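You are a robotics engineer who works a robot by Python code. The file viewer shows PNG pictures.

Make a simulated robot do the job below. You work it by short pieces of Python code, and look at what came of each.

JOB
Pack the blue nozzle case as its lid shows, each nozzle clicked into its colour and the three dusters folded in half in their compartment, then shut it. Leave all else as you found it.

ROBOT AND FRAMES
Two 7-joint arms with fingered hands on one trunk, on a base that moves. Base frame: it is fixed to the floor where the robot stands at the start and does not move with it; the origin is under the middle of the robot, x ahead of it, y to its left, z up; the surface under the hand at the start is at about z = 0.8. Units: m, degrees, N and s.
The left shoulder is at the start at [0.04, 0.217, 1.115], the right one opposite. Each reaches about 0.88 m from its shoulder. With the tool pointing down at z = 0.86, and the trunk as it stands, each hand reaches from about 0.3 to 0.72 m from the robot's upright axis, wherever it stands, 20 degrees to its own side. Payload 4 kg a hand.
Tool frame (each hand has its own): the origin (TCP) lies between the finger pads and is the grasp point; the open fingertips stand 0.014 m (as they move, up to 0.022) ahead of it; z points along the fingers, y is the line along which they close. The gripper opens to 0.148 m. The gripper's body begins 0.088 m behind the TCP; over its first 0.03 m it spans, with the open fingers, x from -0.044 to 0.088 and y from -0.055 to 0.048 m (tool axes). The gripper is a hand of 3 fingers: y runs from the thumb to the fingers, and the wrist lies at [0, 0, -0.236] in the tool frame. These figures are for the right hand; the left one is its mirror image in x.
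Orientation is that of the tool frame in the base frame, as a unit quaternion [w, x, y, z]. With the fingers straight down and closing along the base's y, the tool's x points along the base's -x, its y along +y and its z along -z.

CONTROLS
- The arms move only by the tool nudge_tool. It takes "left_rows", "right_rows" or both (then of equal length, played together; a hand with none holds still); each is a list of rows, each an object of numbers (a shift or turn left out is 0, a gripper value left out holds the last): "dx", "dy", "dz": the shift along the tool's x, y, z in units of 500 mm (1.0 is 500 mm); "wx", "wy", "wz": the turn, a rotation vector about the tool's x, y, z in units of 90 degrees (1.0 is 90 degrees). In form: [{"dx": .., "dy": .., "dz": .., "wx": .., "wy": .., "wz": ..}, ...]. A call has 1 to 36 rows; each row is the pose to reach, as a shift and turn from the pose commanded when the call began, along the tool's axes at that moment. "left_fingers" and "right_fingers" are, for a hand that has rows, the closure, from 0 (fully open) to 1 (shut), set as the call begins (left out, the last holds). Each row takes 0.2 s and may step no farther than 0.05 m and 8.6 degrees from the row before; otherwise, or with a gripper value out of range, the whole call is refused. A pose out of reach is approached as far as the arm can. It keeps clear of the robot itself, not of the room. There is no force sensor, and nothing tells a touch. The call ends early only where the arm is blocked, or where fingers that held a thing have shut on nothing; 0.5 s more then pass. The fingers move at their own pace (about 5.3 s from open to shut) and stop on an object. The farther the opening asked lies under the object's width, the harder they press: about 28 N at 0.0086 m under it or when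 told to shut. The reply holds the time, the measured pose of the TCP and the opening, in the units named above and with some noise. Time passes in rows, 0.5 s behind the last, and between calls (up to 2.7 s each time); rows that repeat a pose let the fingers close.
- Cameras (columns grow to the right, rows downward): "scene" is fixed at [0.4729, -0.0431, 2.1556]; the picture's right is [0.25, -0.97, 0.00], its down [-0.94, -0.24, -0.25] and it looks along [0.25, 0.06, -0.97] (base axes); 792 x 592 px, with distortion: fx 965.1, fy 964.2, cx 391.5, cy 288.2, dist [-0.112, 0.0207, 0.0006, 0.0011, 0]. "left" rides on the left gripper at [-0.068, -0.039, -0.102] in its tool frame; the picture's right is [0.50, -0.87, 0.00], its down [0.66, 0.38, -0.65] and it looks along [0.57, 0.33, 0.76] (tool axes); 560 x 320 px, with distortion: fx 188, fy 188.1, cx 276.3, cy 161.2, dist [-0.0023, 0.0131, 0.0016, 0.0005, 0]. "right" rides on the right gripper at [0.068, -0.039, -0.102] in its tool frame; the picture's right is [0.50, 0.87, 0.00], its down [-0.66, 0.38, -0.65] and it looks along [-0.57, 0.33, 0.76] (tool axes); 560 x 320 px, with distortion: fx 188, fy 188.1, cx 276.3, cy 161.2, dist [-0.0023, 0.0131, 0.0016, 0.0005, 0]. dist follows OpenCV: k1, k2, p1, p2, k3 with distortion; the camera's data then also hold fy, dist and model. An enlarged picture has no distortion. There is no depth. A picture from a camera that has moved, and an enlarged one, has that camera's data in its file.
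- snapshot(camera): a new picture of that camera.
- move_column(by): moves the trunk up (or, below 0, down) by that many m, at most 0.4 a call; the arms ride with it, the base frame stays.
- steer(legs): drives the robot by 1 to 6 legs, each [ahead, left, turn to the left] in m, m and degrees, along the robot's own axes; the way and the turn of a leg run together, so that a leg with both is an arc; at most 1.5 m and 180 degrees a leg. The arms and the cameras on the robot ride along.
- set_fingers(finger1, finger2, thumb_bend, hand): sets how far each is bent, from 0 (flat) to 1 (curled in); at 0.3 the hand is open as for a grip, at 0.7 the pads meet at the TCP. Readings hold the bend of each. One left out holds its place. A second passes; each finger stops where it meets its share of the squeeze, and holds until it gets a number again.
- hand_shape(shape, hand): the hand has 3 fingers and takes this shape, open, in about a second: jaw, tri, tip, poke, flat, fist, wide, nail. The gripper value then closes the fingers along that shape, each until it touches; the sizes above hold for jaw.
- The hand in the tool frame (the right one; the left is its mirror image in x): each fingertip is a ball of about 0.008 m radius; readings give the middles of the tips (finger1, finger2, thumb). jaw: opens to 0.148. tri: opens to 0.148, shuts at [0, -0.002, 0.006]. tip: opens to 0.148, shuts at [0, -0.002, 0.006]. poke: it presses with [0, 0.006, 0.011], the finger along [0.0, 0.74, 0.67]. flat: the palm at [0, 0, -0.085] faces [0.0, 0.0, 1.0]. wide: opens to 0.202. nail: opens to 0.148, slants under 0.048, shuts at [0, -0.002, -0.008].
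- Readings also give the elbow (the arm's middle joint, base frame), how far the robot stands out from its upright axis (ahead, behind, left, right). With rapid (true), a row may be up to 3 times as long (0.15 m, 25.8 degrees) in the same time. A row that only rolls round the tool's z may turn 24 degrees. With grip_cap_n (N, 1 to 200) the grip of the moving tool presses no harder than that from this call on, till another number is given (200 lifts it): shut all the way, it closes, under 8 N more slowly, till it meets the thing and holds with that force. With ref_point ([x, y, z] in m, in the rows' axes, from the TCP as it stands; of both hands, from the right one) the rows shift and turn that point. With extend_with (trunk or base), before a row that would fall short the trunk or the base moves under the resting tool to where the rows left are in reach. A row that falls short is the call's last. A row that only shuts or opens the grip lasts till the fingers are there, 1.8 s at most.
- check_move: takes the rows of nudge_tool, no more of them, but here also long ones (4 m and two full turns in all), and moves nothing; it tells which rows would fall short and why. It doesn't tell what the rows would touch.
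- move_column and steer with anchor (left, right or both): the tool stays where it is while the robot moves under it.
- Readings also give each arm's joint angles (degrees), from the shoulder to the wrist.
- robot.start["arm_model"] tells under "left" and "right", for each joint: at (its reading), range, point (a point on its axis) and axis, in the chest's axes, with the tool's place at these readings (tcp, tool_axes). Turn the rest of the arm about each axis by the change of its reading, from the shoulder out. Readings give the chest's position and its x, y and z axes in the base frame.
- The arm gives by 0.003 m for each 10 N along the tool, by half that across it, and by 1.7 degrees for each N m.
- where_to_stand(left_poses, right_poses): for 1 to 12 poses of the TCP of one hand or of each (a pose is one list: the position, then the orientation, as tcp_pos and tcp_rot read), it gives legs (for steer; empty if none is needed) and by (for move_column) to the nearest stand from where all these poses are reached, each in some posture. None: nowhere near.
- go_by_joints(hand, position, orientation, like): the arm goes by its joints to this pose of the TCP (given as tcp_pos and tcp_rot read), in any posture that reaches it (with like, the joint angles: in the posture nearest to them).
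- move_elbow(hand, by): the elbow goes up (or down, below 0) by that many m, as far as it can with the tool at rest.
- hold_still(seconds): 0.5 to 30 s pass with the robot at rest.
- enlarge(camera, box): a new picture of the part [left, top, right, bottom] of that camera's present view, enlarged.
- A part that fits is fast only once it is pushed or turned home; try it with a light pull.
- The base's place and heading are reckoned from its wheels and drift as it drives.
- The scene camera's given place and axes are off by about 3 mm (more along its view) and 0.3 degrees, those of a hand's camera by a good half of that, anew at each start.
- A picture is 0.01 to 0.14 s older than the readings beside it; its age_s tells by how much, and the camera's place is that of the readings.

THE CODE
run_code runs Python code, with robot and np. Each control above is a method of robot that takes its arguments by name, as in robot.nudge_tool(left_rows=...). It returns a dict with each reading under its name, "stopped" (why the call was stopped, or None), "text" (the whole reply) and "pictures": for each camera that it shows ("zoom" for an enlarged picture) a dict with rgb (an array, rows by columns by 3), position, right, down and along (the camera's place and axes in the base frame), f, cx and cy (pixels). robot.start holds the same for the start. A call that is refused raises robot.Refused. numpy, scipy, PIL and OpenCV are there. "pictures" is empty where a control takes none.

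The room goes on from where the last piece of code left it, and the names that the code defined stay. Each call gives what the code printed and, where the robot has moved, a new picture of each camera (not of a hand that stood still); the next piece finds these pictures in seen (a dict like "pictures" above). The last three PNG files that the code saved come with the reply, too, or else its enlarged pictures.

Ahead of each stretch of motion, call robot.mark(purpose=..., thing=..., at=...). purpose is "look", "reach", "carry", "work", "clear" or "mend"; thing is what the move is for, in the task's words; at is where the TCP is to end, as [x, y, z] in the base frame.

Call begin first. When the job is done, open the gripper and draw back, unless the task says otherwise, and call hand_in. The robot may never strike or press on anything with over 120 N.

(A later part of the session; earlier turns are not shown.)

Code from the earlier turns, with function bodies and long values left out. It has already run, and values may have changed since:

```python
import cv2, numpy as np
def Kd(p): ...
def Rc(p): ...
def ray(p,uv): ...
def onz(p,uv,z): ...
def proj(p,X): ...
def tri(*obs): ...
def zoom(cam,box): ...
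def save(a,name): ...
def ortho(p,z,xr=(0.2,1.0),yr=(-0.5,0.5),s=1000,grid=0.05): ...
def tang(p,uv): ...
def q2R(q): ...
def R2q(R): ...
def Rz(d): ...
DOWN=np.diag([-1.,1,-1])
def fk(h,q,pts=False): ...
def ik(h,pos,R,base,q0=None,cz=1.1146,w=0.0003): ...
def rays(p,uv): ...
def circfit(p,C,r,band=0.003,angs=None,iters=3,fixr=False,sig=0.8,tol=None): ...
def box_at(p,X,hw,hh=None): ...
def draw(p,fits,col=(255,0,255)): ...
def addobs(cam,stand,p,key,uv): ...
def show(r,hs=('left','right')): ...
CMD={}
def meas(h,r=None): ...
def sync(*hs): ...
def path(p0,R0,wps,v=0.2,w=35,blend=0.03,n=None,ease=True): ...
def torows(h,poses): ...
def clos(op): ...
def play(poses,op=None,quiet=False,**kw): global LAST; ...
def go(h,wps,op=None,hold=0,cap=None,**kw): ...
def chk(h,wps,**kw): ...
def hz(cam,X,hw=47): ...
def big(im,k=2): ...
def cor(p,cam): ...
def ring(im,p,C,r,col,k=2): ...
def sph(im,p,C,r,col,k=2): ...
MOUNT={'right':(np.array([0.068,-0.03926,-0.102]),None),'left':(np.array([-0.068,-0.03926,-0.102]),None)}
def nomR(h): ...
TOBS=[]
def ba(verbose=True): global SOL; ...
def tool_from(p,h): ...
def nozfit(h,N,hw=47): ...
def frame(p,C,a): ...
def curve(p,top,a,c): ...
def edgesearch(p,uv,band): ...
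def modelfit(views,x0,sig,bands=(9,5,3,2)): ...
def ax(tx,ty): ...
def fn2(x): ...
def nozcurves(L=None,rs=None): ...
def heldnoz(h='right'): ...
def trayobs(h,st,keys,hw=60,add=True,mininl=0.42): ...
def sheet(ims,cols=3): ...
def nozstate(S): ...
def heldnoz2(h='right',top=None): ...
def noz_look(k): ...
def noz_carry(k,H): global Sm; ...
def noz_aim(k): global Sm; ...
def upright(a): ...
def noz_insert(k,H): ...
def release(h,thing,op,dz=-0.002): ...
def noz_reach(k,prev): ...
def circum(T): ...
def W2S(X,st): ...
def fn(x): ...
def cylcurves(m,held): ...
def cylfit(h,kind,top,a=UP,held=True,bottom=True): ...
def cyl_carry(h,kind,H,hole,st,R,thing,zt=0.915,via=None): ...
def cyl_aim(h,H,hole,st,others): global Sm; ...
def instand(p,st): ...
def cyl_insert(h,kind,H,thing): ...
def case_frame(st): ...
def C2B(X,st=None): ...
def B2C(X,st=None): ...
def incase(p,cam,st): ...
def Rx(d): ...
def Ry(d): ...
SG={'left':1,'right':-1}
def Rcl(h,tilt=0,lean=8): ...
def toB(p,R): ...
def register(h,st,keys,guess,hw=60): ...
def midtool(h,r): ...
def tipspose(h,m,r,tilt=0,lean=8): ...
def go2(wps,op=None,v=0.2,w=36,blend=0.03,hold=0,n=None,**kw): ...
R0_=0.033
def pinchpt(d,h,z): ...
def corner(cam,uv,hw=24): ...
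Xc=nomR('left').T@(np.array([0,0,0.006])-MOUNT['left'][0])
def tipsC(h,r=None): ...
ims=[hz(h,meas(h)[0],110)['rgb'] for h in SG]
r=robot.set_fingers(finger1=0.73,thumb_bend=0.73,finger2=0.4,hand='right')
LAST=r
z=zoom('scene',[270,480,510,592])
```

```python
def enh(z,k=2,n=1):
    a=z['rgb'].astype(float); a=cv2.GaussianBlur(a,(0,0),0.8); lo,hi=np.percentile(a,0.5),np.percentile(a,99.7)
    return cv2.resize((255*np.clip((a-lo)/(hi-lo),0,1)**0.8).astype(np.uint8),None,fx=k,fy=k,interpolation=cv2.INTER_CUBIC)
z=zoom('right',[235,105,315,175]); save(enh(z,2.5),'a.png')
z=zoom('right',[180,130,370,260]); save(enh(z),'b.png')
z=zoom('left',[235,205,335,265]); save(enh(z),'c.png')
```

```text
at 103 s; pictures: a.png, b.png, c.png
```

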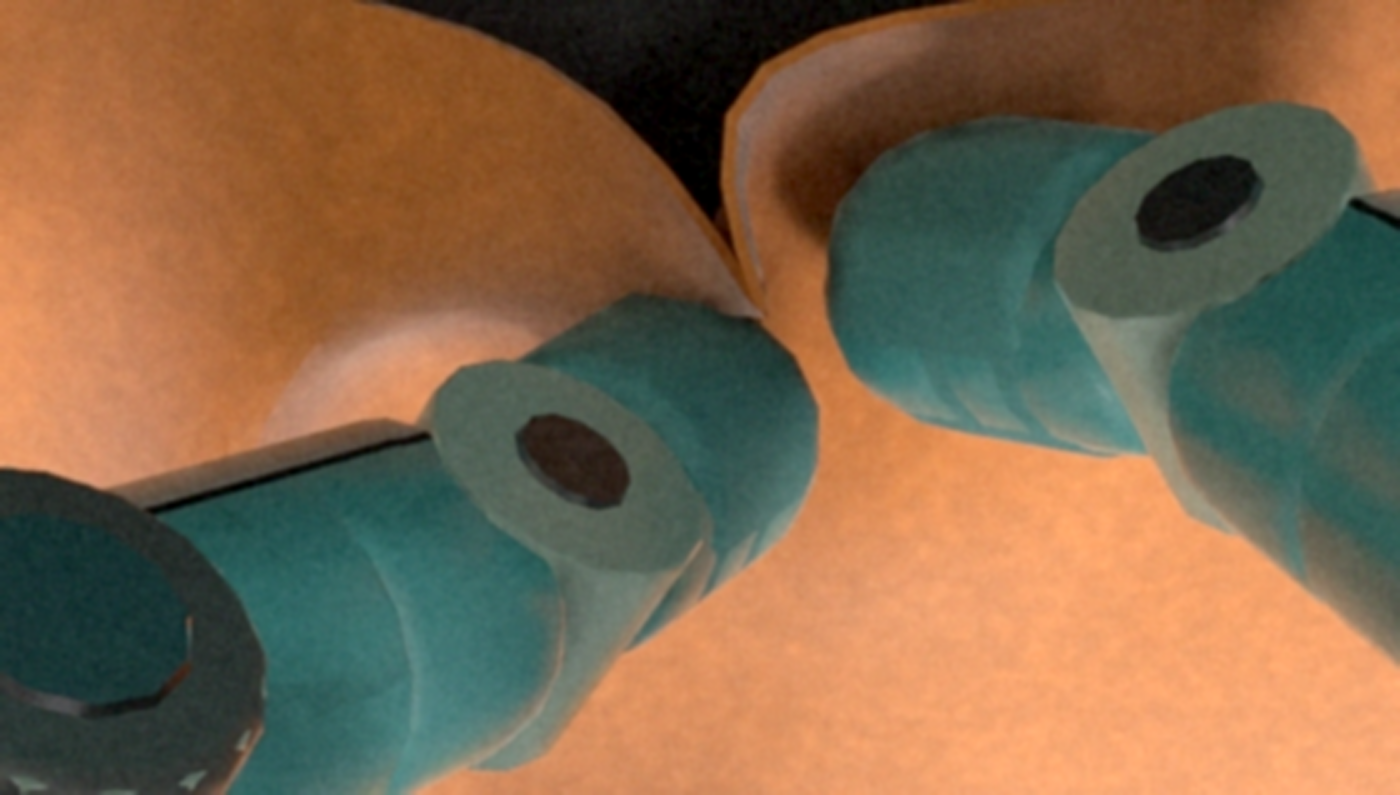

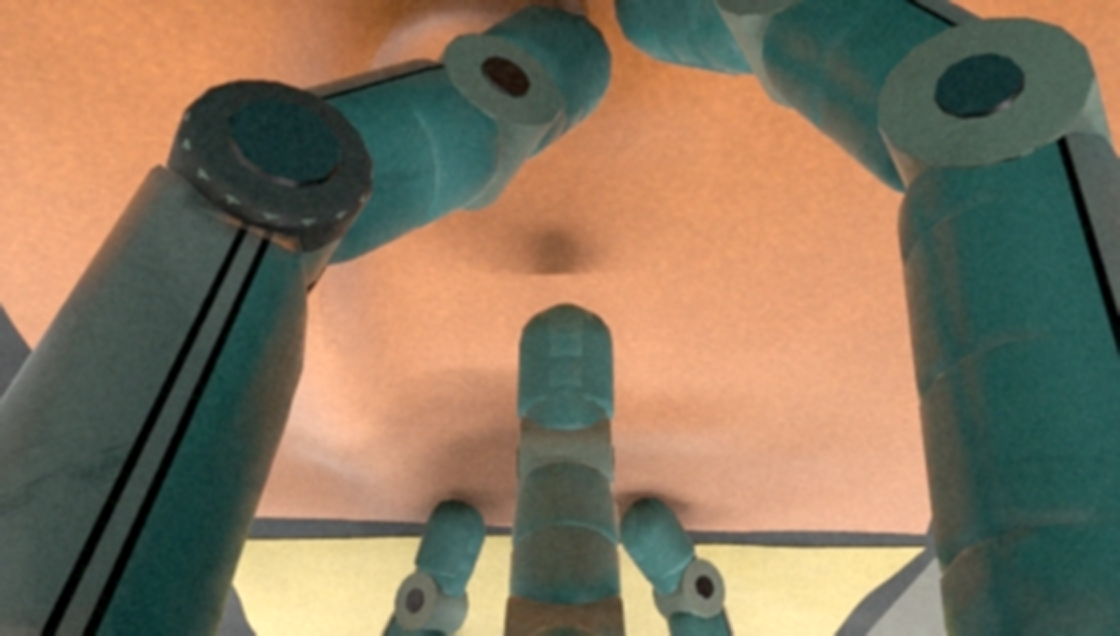

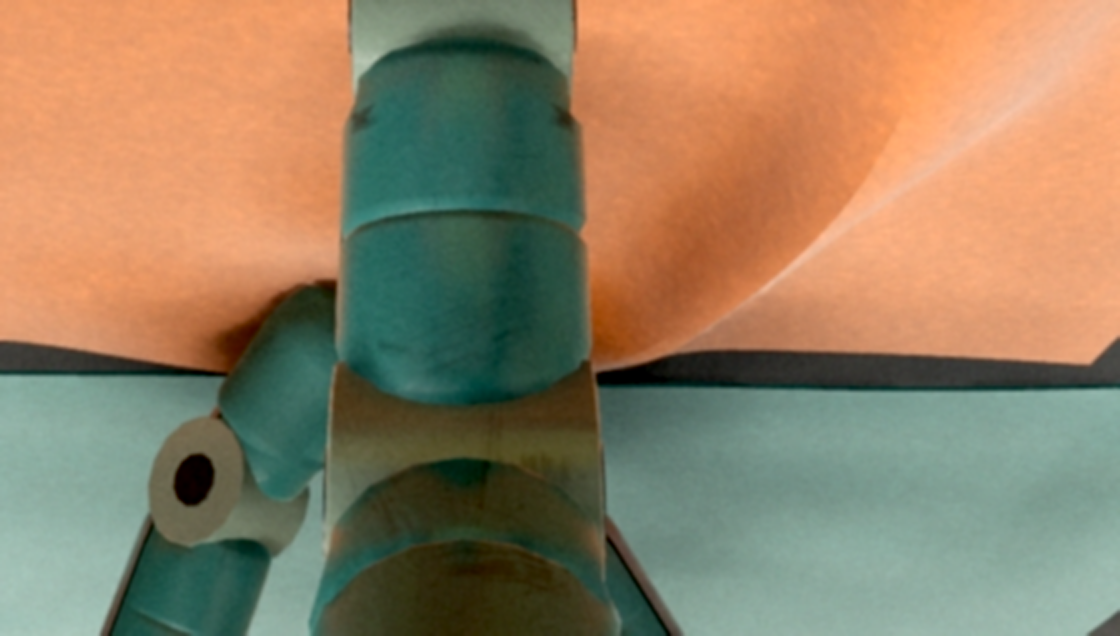

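```python
r=robot.set_fingers(finger1=0.73,hand='right'); LAST=r
print(r['time_s'],r['stopped'],r['right_bend'],r['right_opening'],r['right_fingertips'],r['right_tcp_pos']); print(tipsC('right'))
z=zoom('right',[225,95,325,185]); save(enh(z,2),'a.png')
z=zoom('left',[235,205,335,265]); save(enh(z),'c.png')
```

```text
104.2 None [0.68, 0.4, 0.7] 0.0 [[0.0103, 0.0042, 0.0052], [-0.0548, 0.0324, 0.0053], [-0.0003, -0.0011, 0.006]] [0.3922, -0.1363, 0.8159]
[[-0.1878 -0.101   0.8098]
 [-0.1796 -0.0312  0.8195]
 [-0.1779 -0.0944  0.8099]]
at 104 s; pictures: scene, right, a.png, c.png
```

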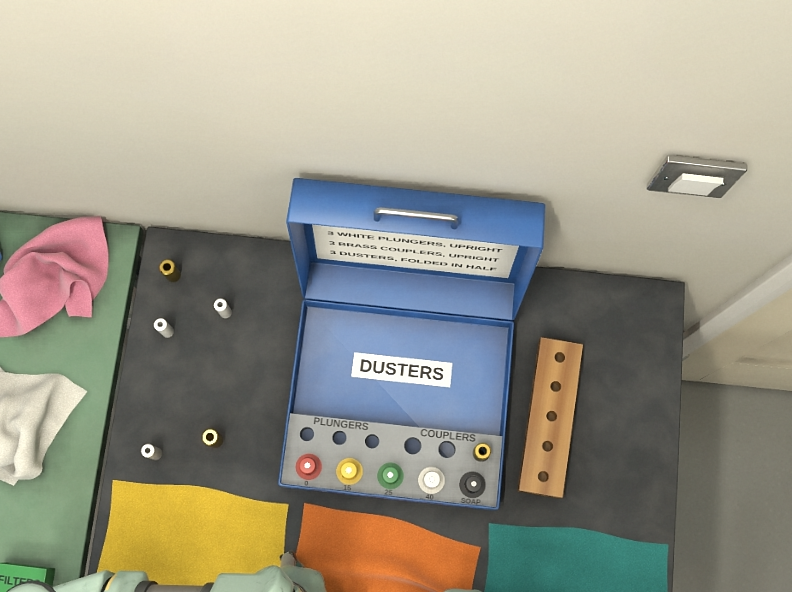

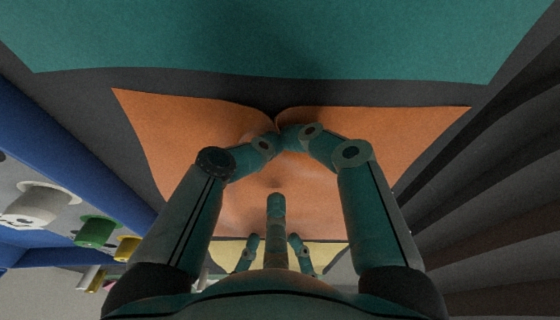

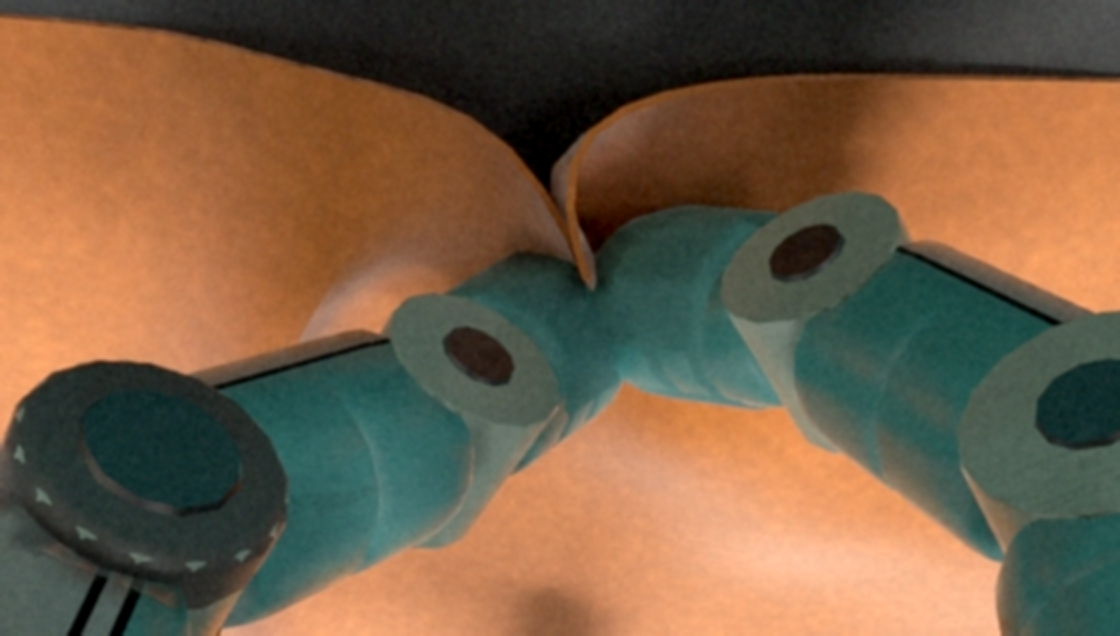

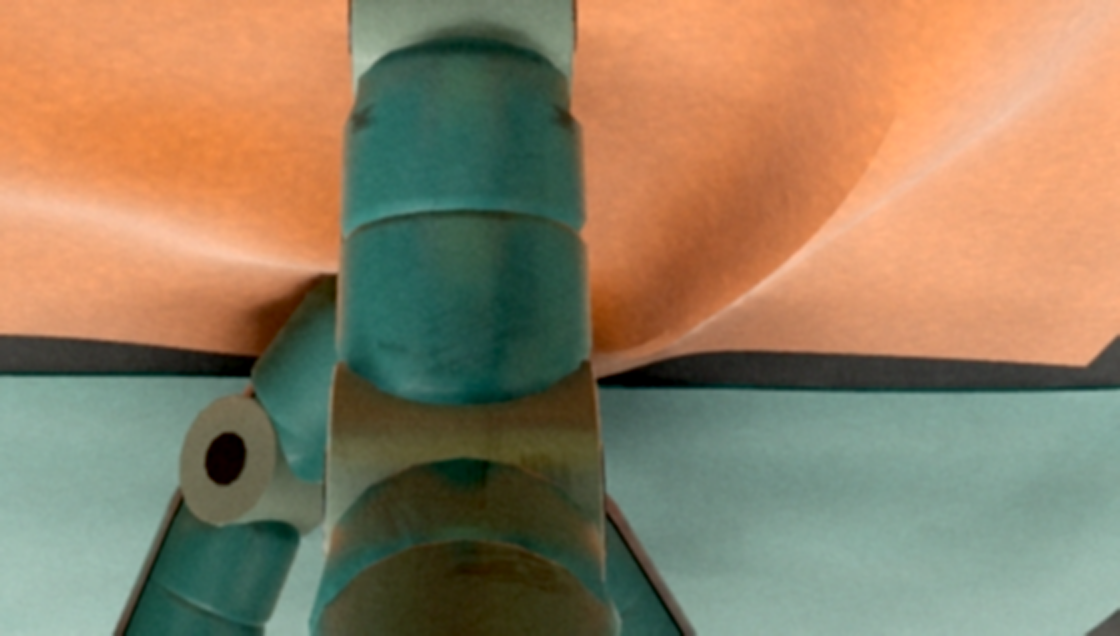

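```python
c,R=CMD['right']
r=play({'right':[(c+[0,0,d],R) for d in (0.006,0.014,0.022,0.028)]})
print(r['right_bend'],r['right_opening'],r['right_fingertips'])
z=zoom('right',[205,65,345,185]); save(enh(z,2),'a.png')
z=zoom('left',[215,195,335,275]); save(enh(z),'c.png')
```

```text
right t 106.4 rows 4 at [ 0.3932 -0.136   0.8412] err mm [ 0.2 -1.3 -1.2] deg [-0.07 -0.24 -0.08] open 0.0 q [  73.   34.  -76.  123. -138.  114.   79.] chest z 1.1157
[0.68, 0.4, 0.7] 0.0 [[0.0103, 0.0042, 0.0052], [-0.0548, 0.0324, 0.0053], [-0.0006, -0.002, 0.0058]]
at 106 s; pictures: scene, right, a.png, c.png
```

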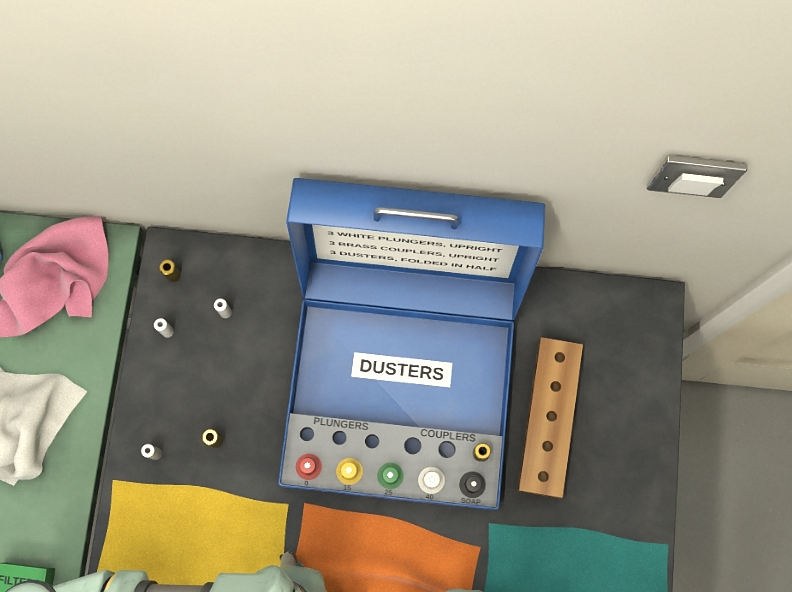

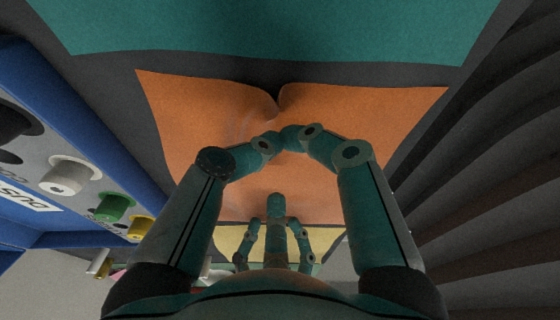

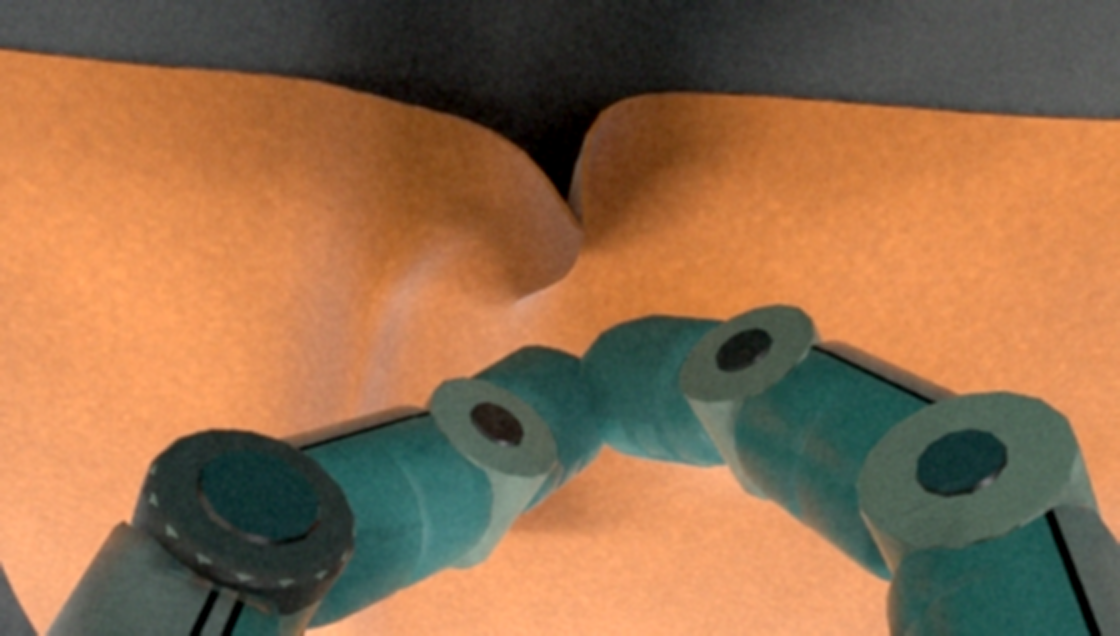

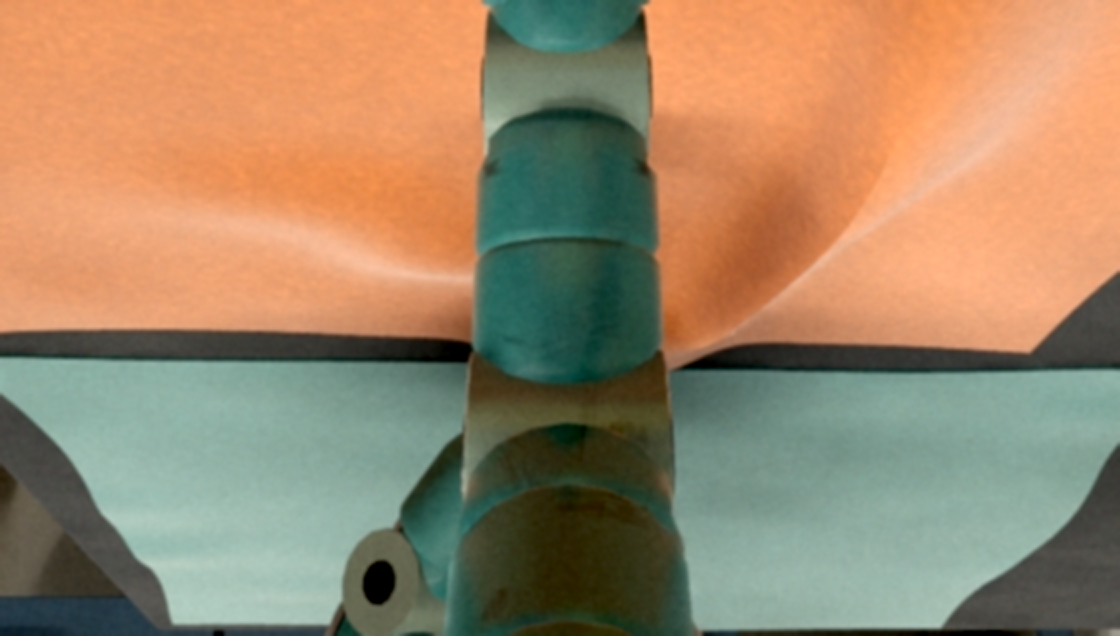

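```python
s=robot.snapshot(camera='right')['pictures']['right']; l=robot.snapshot(camera='left')['pictures']['left']; sc=robot.snapshot(camera='scene')['pictures']['scene']
A=dict(xr=(-0.33,-0.02),yr=(-0.17,0.17),s=1500)
save(np.hstack([ortho(incase(sc,'scene',0),0.8025,**A),ortho(incase(l,'left',2),0.8025,**A),ortho(incase(s,'right',2),0.8025,**A)]),'a.png')
for uv in [(135,69),(448,87)]:
    z,c,im=corner('right',uv); print(onz(incase(z,'right',2),c,0.8025))
```

```text
[-0.0826 -0.1333  0.8025]
[-0.302  -0.1205  0.8025]
at 106 s; pictures: a.png
```

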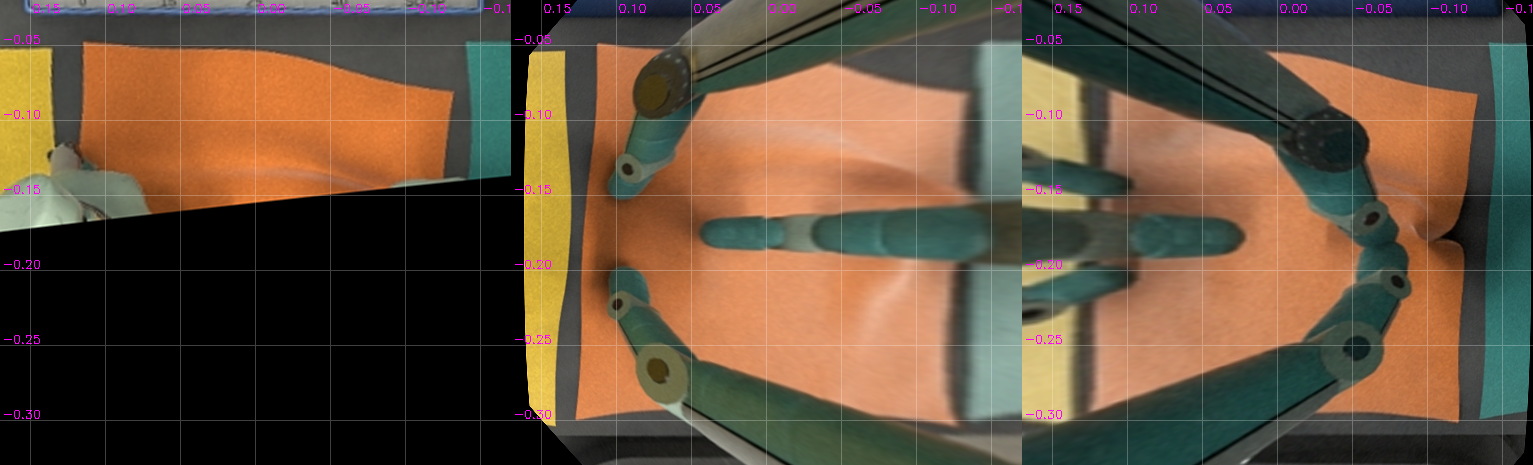

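```python
def cpose(h,m,tilt=0,lean=0):
    """base pose of the TCP that puts the middle of the three tips at m (case axes)"""
    R=Rcl(h,tilt,lean); return toB(np.array(m)-R@np.array([0,0,0.006]),R)
P=np.array([-0.189,-0.084,0])
robot.mark(purpose='mend',thing='orange duster',at=cpose('right',P+[0,0,0.8085])[0].tolist())
ps=path(*CMD['right'],[cpose('right',P+[0,0,0.838])],n=8)+[cpose('right',P+[0,0,z_]) for z_ in (0.832,0.823,0.815,0.8105,0.8083)]
r=play({'right':ps},{'right':0.062}); print(tipsC('right'),r['right_shape'],r['right_bend'])
z=zoom('right',[185,65,365,205]); save(enh(z,2),'a.png')
```

```text
right t 109.6 rows 13 at [ 0.3805 -0.1279  0.8155] err mm [-0.2 -1.1  1.2] deg [-0.03  0.25 -0.16] open 0.0619 q [  75.   28.  -84.  121. -142.  118.   82.] chest z 1.1157
[[-0.2234 -0.104   0.8102]
 [-0.1891 -0.0462  0.8098]
 [-0.1561 -0.1043  0.8089]] jaw [0.54, 0.53, 0.53]
at 110 s; pictures: scene, right, a.png
```

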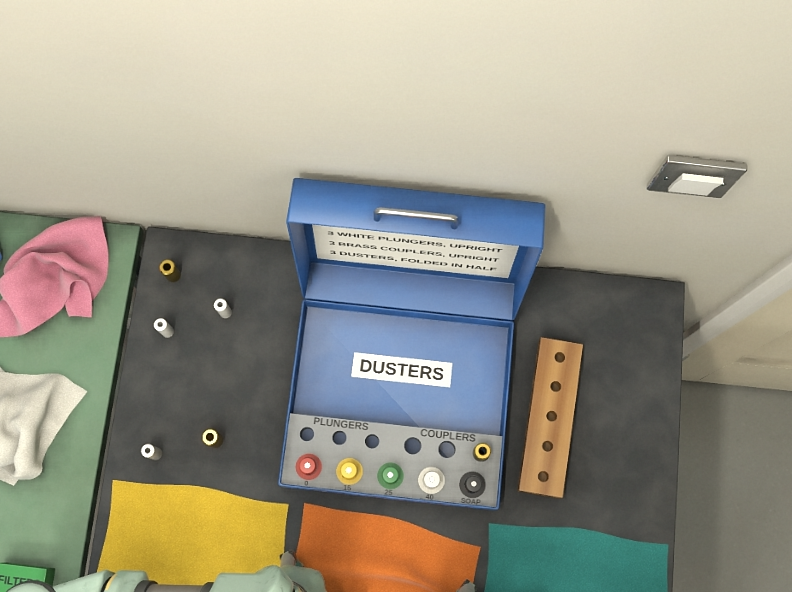

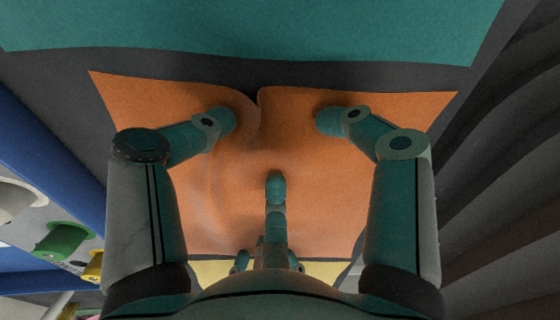

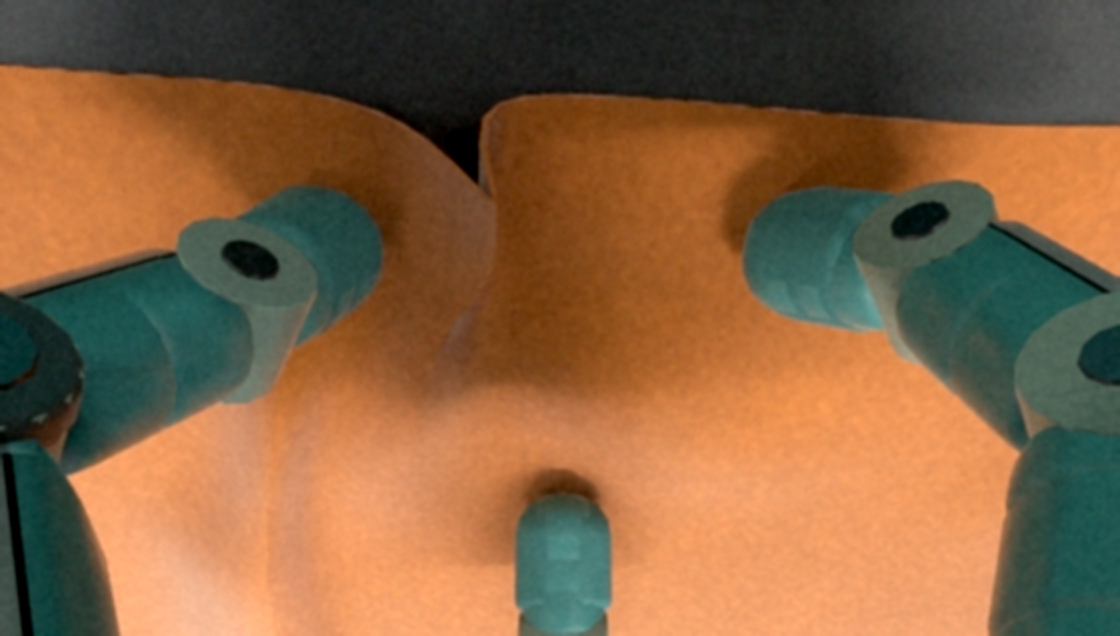

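```python
robot.mark(purpose='work',thing='orange duster',at=CMD['right'][0].tolist())
c,R=CMD['right']
r=play({'right':[(c-[0,0,0.0005],R)]*2},{'right':0.022}); print(tipsC('right'),r['right_bend'])
z=zoom('right',[185,65,365,205]); save(enh(z,2),'a.png')
```

```text
right t 111.5 rows 2 at [ 0.381  -0.1276  0.8145] err mm [ 0.3 -0.8  0.7] deg [ 0.06 -0.09 -0.16] open 0.0223 q [  74.   28.  -84.  121. -142.  118.   82.] chest z 1.1156
STOPPED: stopped in row 2 (right hand): the held thing left the tool; the commanded pose is now the measured one
[[-0.2024 -0.0932  0.8088]
 [-0.1894 -0.0682  0.81  ]
 [-0.1739 -0.0937  0.8088]] [0.66, 0.66, 0.64]
at 112 s; pictures: scene, right, a.png
```

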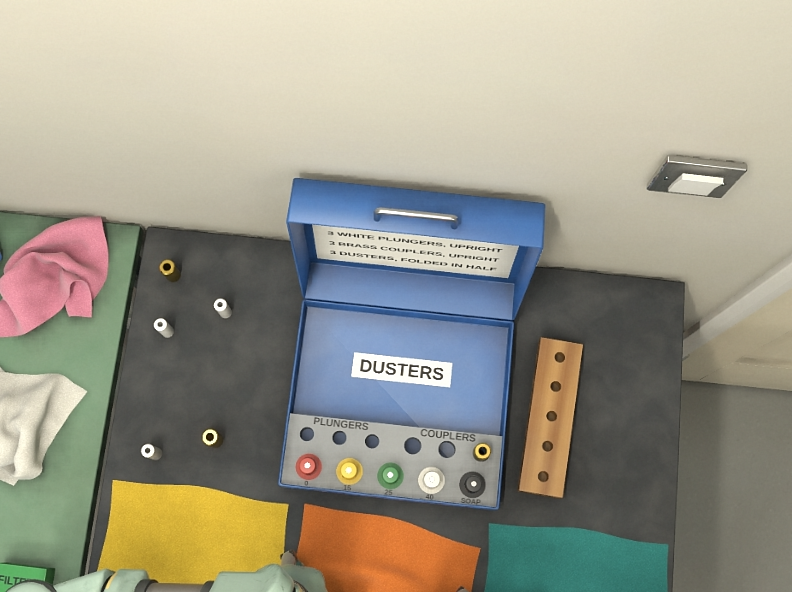

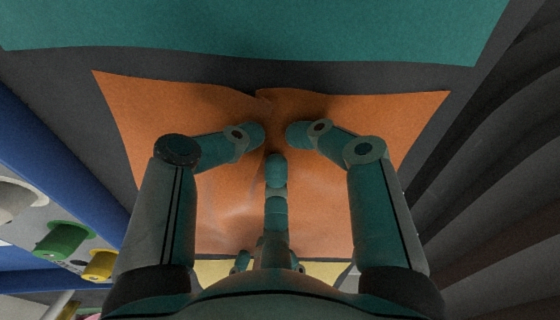

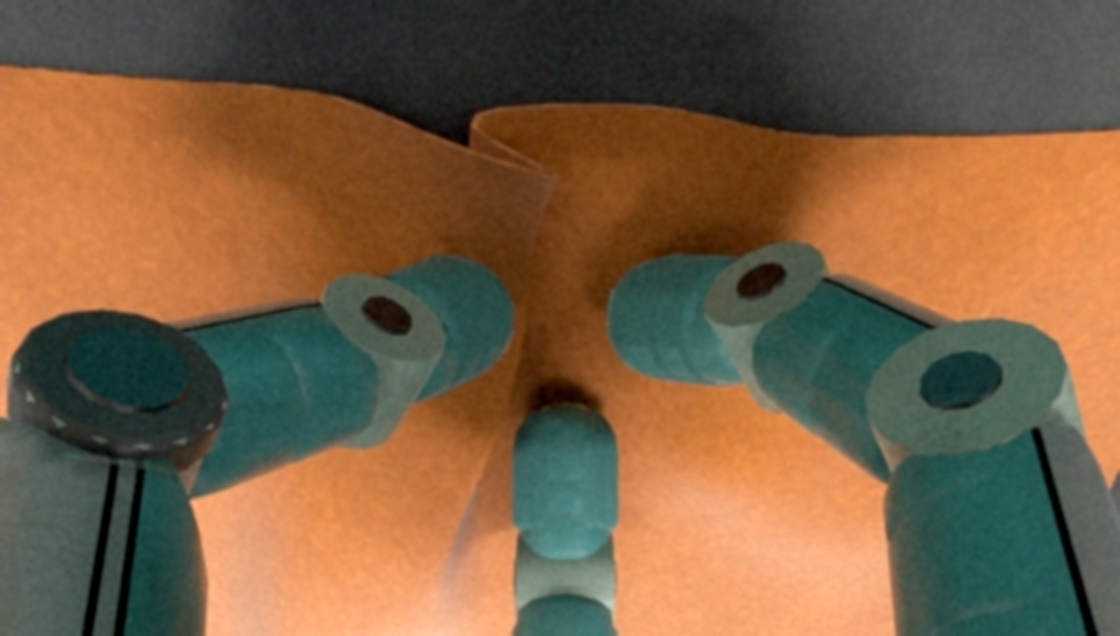

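```python
sync('right'); c,R=CMD['right']
r=play({'right':[(c-[0,0,0.0025],R)]*6},{'right':0.0}); print(tipsC('right'),r['right_bend'],r['right_fingertips'])
z=zoom('right',[205,75,345,195]); save(enh(z,2),'a.png')
```

```text
right t 113.4 rows 6 at [ 0.3813 -0.1278  0.8128] err mm [ 0.3 -0.2  0.8] deg [ 0.06 -0.1   0.  ] open 0.0098 q [  74.   28.  -84.  121. -143.  118.   82.] chest z 1.1157
[[-0.1944 -0.0885  0.8122]
 [-0.19   -0.0798  0.8104]
 [-0.1833 -0.0875  0.8092]] [0.72, 0.72, 0.69] [[0.006, 0.0033, 0.0006], [-0.0038, 0.0039, 0.0024], [-0.0005, -0.0058, 0.0036]]
at 113 s; pictures: scene, right, a.png
```

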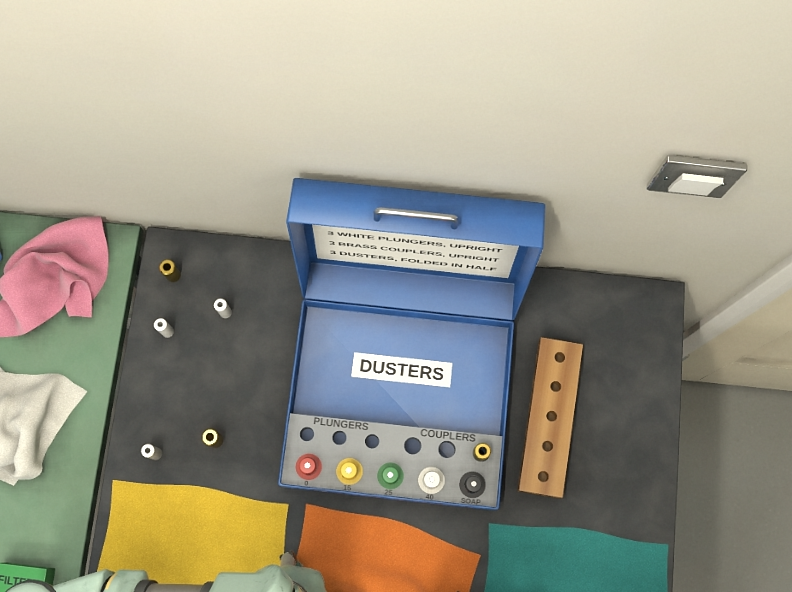

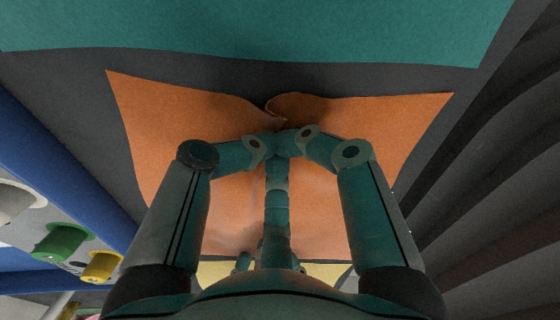

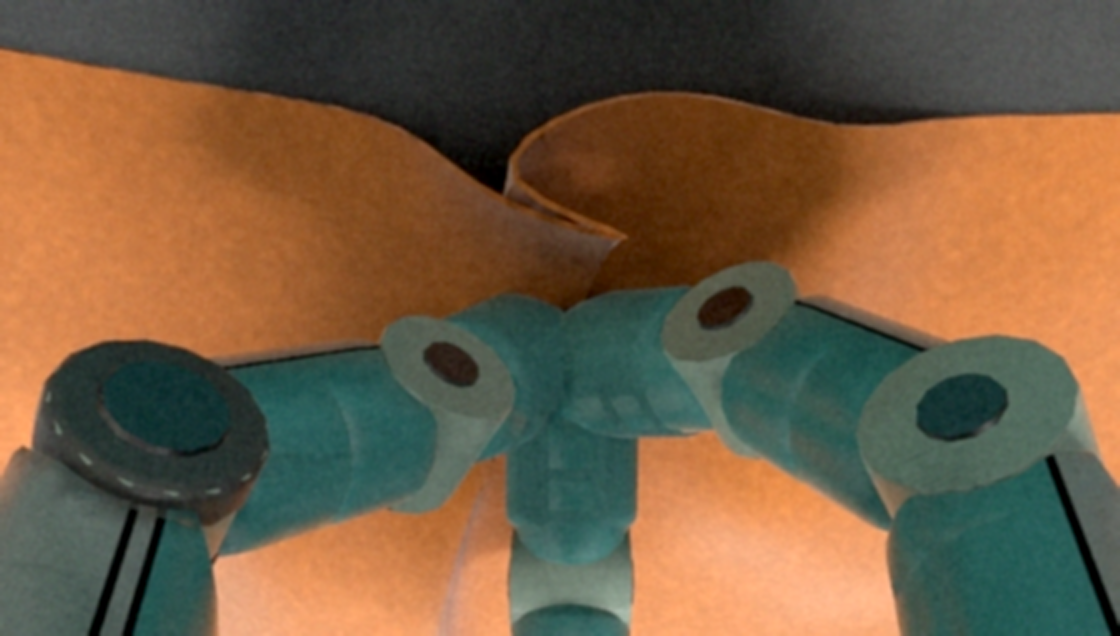

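```python
c,R=CMD['right']
r=play({'right':[(c+[0,0,d],R) for d in (0.005,0.012,0.022,0.030)]})
print(r['right_bend'],r['right_opening'],r['right_fingertips'])
z=zoom('right',[205,65,345,185]); save(enh(z,2),'a.png')
z=zoom('left',[195,185,355,285]); save(enh(z),'c.png')
```

```text
right t 114.9 rows 4 at [ 0.3807 -0.1281  0.8402] err mm [-0.3 -0.5 -1.8] deg [0.03 0.16 0.  ] open 0.0 q [  77.   28.  -82.  122. -140.  120.   82.] chest z 1.1156
STOPPED: stopped in row 4 (right hand): the held thing left the tool; the commanded pose is now the measured one
[0.69, 0.7, 0.7] 0.0 [[0.007, 0.0043, 0.0064], [-0.0062, 0.0034, 0.0069], [-0.001, -0.006, 0.0079]]
at 115 s; pictures: scene, right, a.png, c.png
```

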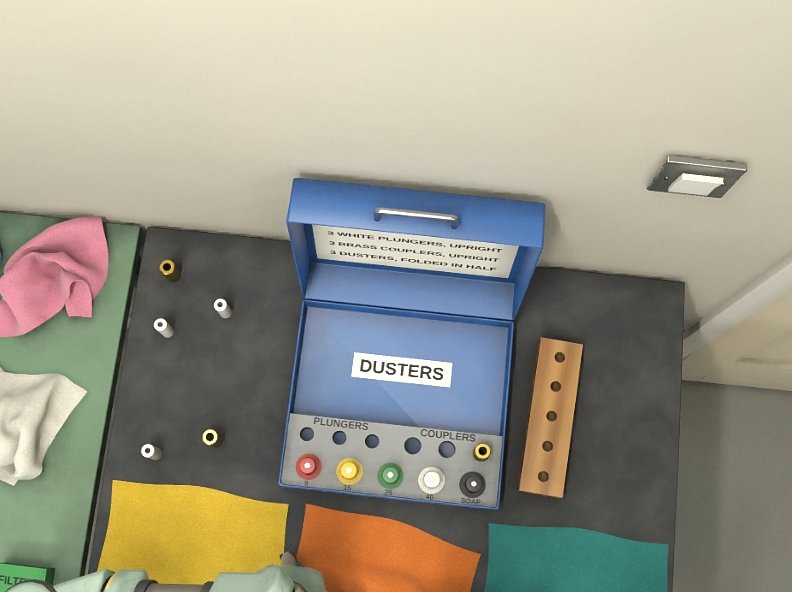

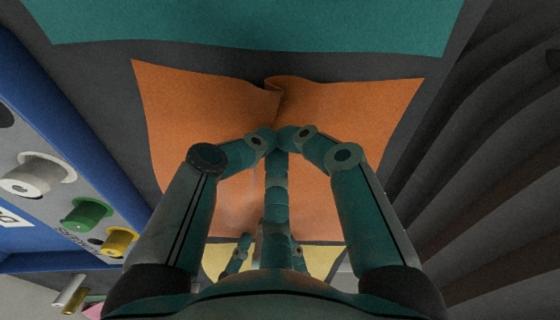

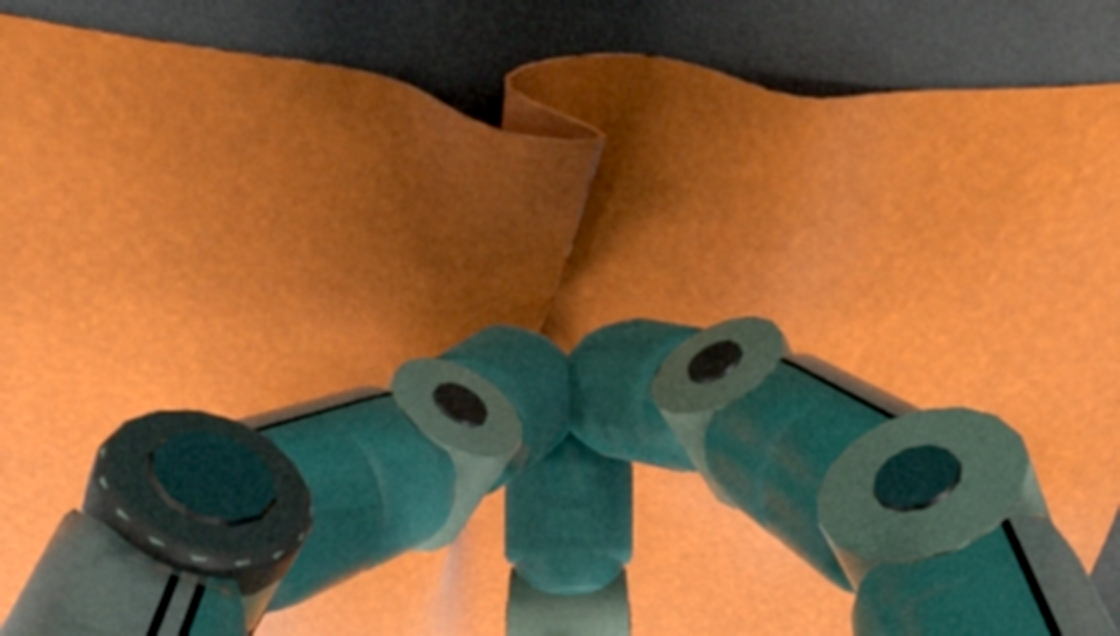

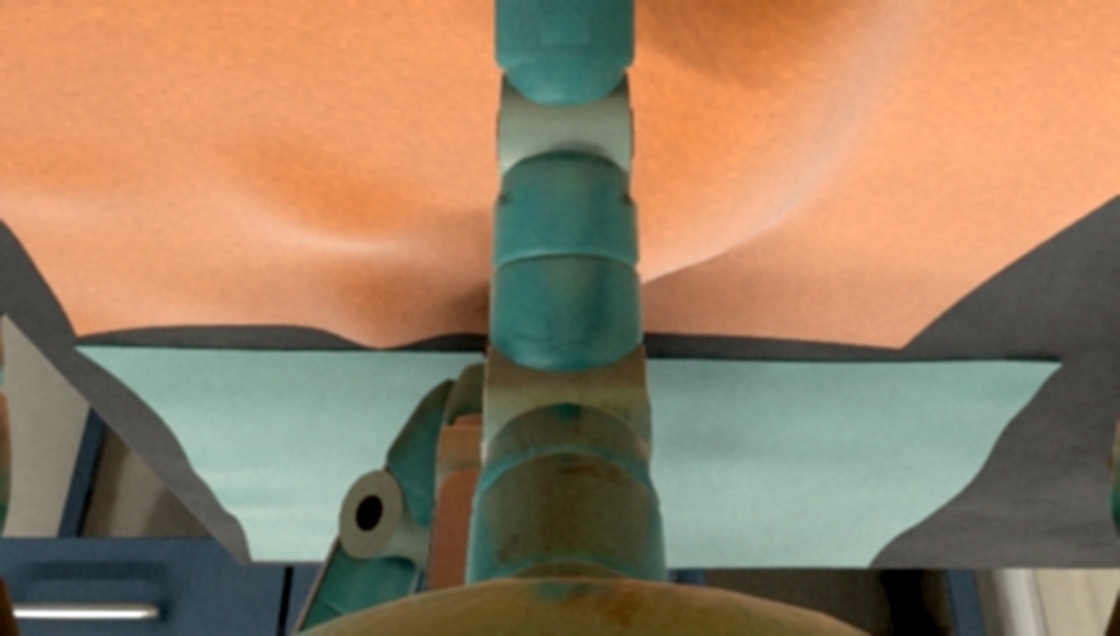

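```python
sync('right')
s=robot.snapshot(camera='right')['pictures']['right']; l=robot.snapshot(camera='left')['pictures']['left']; sc=robot.snapshot(camera='scene')['pictures']['scene']
A=dict(xr=(-0.33,-0.02),yr=(-0.17,0.17),s=1500)
save(np.hstack([ortho(incase(sc,'scene',0),0.8025,**A),ortho(incase(l,'left',2),0.8025,**A),ortho(incase(s,'right',2),0.8025,**A)]),'a.png')
save(big(l['rgb']),'b.png')
```

```text
at 115 s; pictures: a.png, b.png
```

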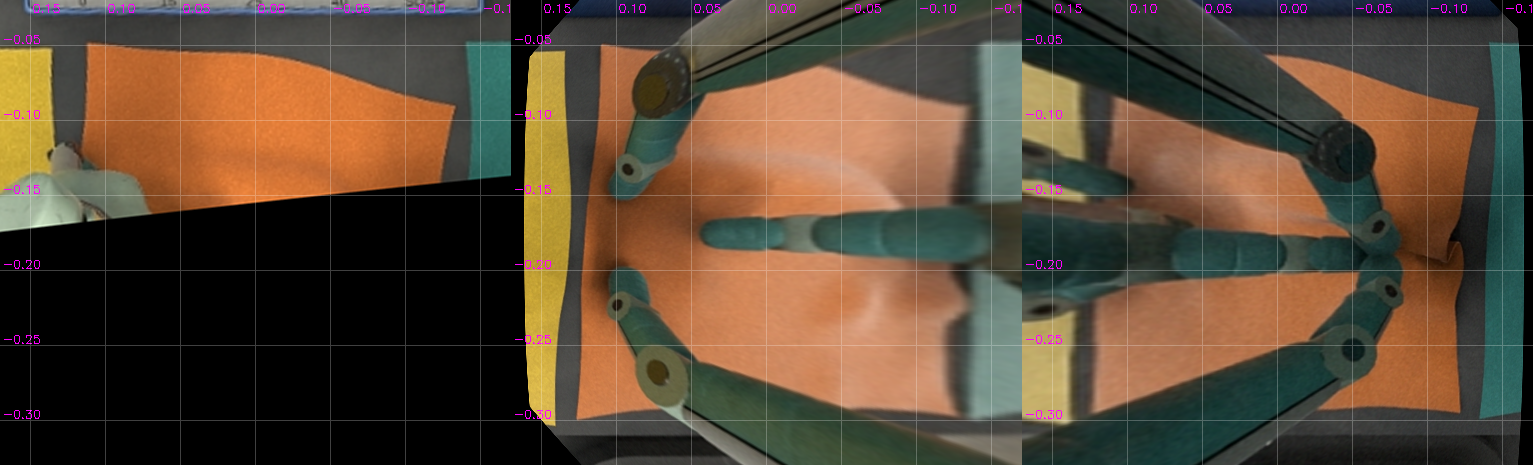

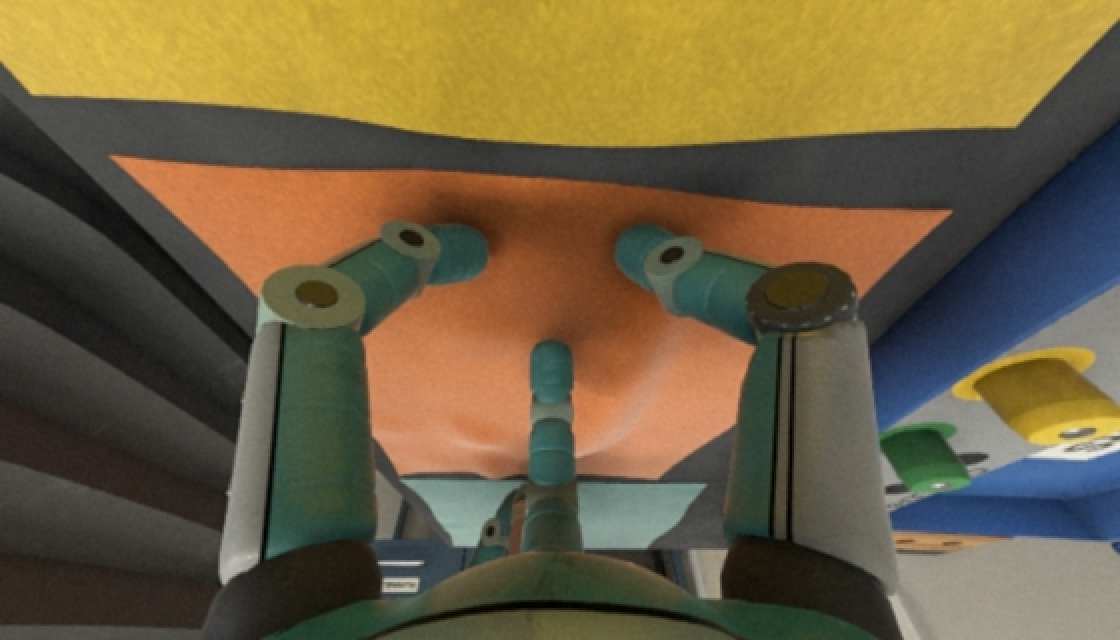

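```python
def Rj(h,tilt=0,lean=0): return Ry(-tilt)@Rx(-SG[h]*lean)@Rz(90)@DOWN
def jpose(h,m,tilt=0,lean=0):
    R=Rj(h,tilt,lean); return toB(np.array(m)-R@np.array([0,0,0.006]),R)
P=np.array([-0.213,0.09,0])
robot.mark(purpose='mend',thing='orange duster',at=jpose('left',P+[0,0,0.808],-2)[0].tolist())
c,R=CMD['left']
ps=[(c+[0,0,0.008],R)]+path(c+[0,0,0.008],R,[(c+[-0.005,0,0.022],None),jpose('left',P+[0,0,0.832],-2)],v=0.1)
r=play({'left':ps})
r=robot.set_fingers(finger1=0.69,finger2=0.69,thumb_bend=0.3,hand='left'); LAST=r; print(r['time_s'],r['left_bend'],r['left_fingertips']); print(tipsC('left'))
r=play({'left':[jpose('left',P+[0,0,z_],-2) for z_ in (0.824,0.816,0.811,0.8078)]}); print(r['left_bend'],r['left_fingertips']); print(tipsC('left'))
```

```text
left t 117.2 rows 9 at [0.3322 0.0414 0.8429] err mm [-0.8 -0.8  4.9] deg [0.27 0.46 0.12] open 0.0504 q [  78.   29.  -83.  126. -136.  120.   55.] chest z 1.1156
118.6 [0.69, 0.69, 0.35] [[-0.009, 0.0046, 0.0059], [0.0091, 0.0053, 0.0055], [0.0001, -0.0736, 0.0083]]
[[-0.2187  0.0984  0.8371]
 [-0.2193  0.0803  0.8375]
 [-0.1406  0.0896  0.8313]]
left t 119.8 rows 4 at [0.332  0.0411 0.8185] err mm [-1.  -1.1  4.7] deg [0.19 0.53 0.2 ] open 0.0762 q [  75.   30.  -85.  125. -139.  118.   55.] chest z 1.1156
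[0.69, 0.69, 0.31] [[-0.009, 0.0046, 0.0059], [0.0091, 0.0053, 0.0055], [0.0003, -0.0852, 0.0045]]
[[-0.2188  0.0981  0.8128]
 [-0.2194  0.08    0.8132]
 [-0.129   0.0891  0.8103]]
at 120 s; pictures: scene, left
```

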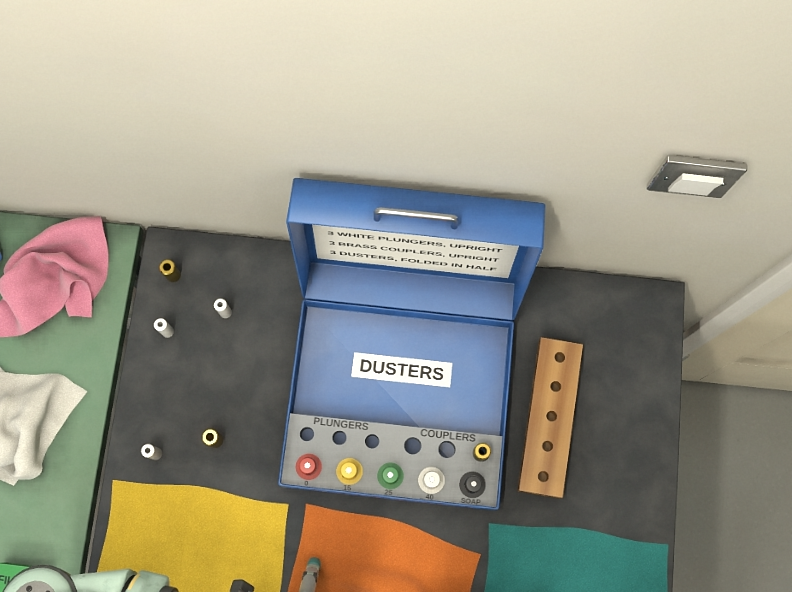

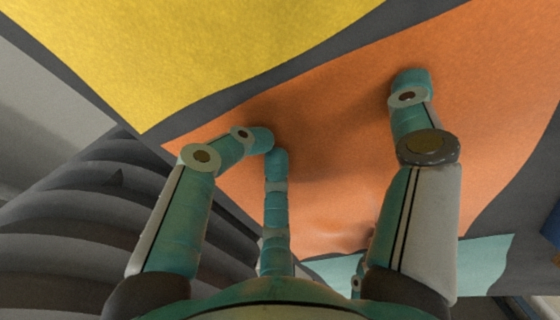

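```python
CMD['left']=(CMD['left'][0]+[0,0,0.0039],CMD['left'][1])
robot.mark(purpose='work',thing='orange duster',at=jpose('left',P+[0,0,0.8075],-2)[0].tolist())
r=play({'left':[jpose('left',P+[0,0,0.8075],-2)]}); print(r['left_bend'],r['left_fingertips']); print(tipsC('left'))
r=robot.set_fingers(thumb_bend=0.58,hand='left'); LAST=r; print(r['time_s'],r['left_bend'],r['left_fingertips'],r['left_tcp_pos']); print(tipsC('left'))
z=zoom('left',[190,50,450,250]); save(enh(z,2),'a.png')
z=zoom('right',[180,170,380,290]); save(enh(z,2),'b.png')
```

```text
left t 120.3 rows 1 at [0.3317 0.0409 0.8165] err mm [-1.3 -1.3  3. ] deg [ 0.31 -0.03  0.2 ] open 0.0766 q [  75.   30.  -85.  126. -140.  118.   56.] chest z 1.1157
[0.69, 0.69, 0.31] [[-0.009, 0.0046, 0.0059], [0.0091, 0.0053, 0.0055], [0.0001, -0.086, 0.0041]]
[[-0.2191  0.0979  0.8108]
 [-0.2197  0.0798  0.8111]
 [-0.1285  0.0892  0.8095]]
121.6 [0.69, 0.69, 0.57] [[-0.009, 0.0046, 0.0059], [0.0081, 0.0048, 0.0065], [-0.0002, -0.0389, 0.0087]] [0.3373, 0.0406, 0.8193]
[[-0.2135  0.0968  0.8134]
 [-0.2136  0.0797  0.8129]
 [-0.17    0.0883  0.8102]]
at 122 s; pictures: scene, left, a.png, b.png
```

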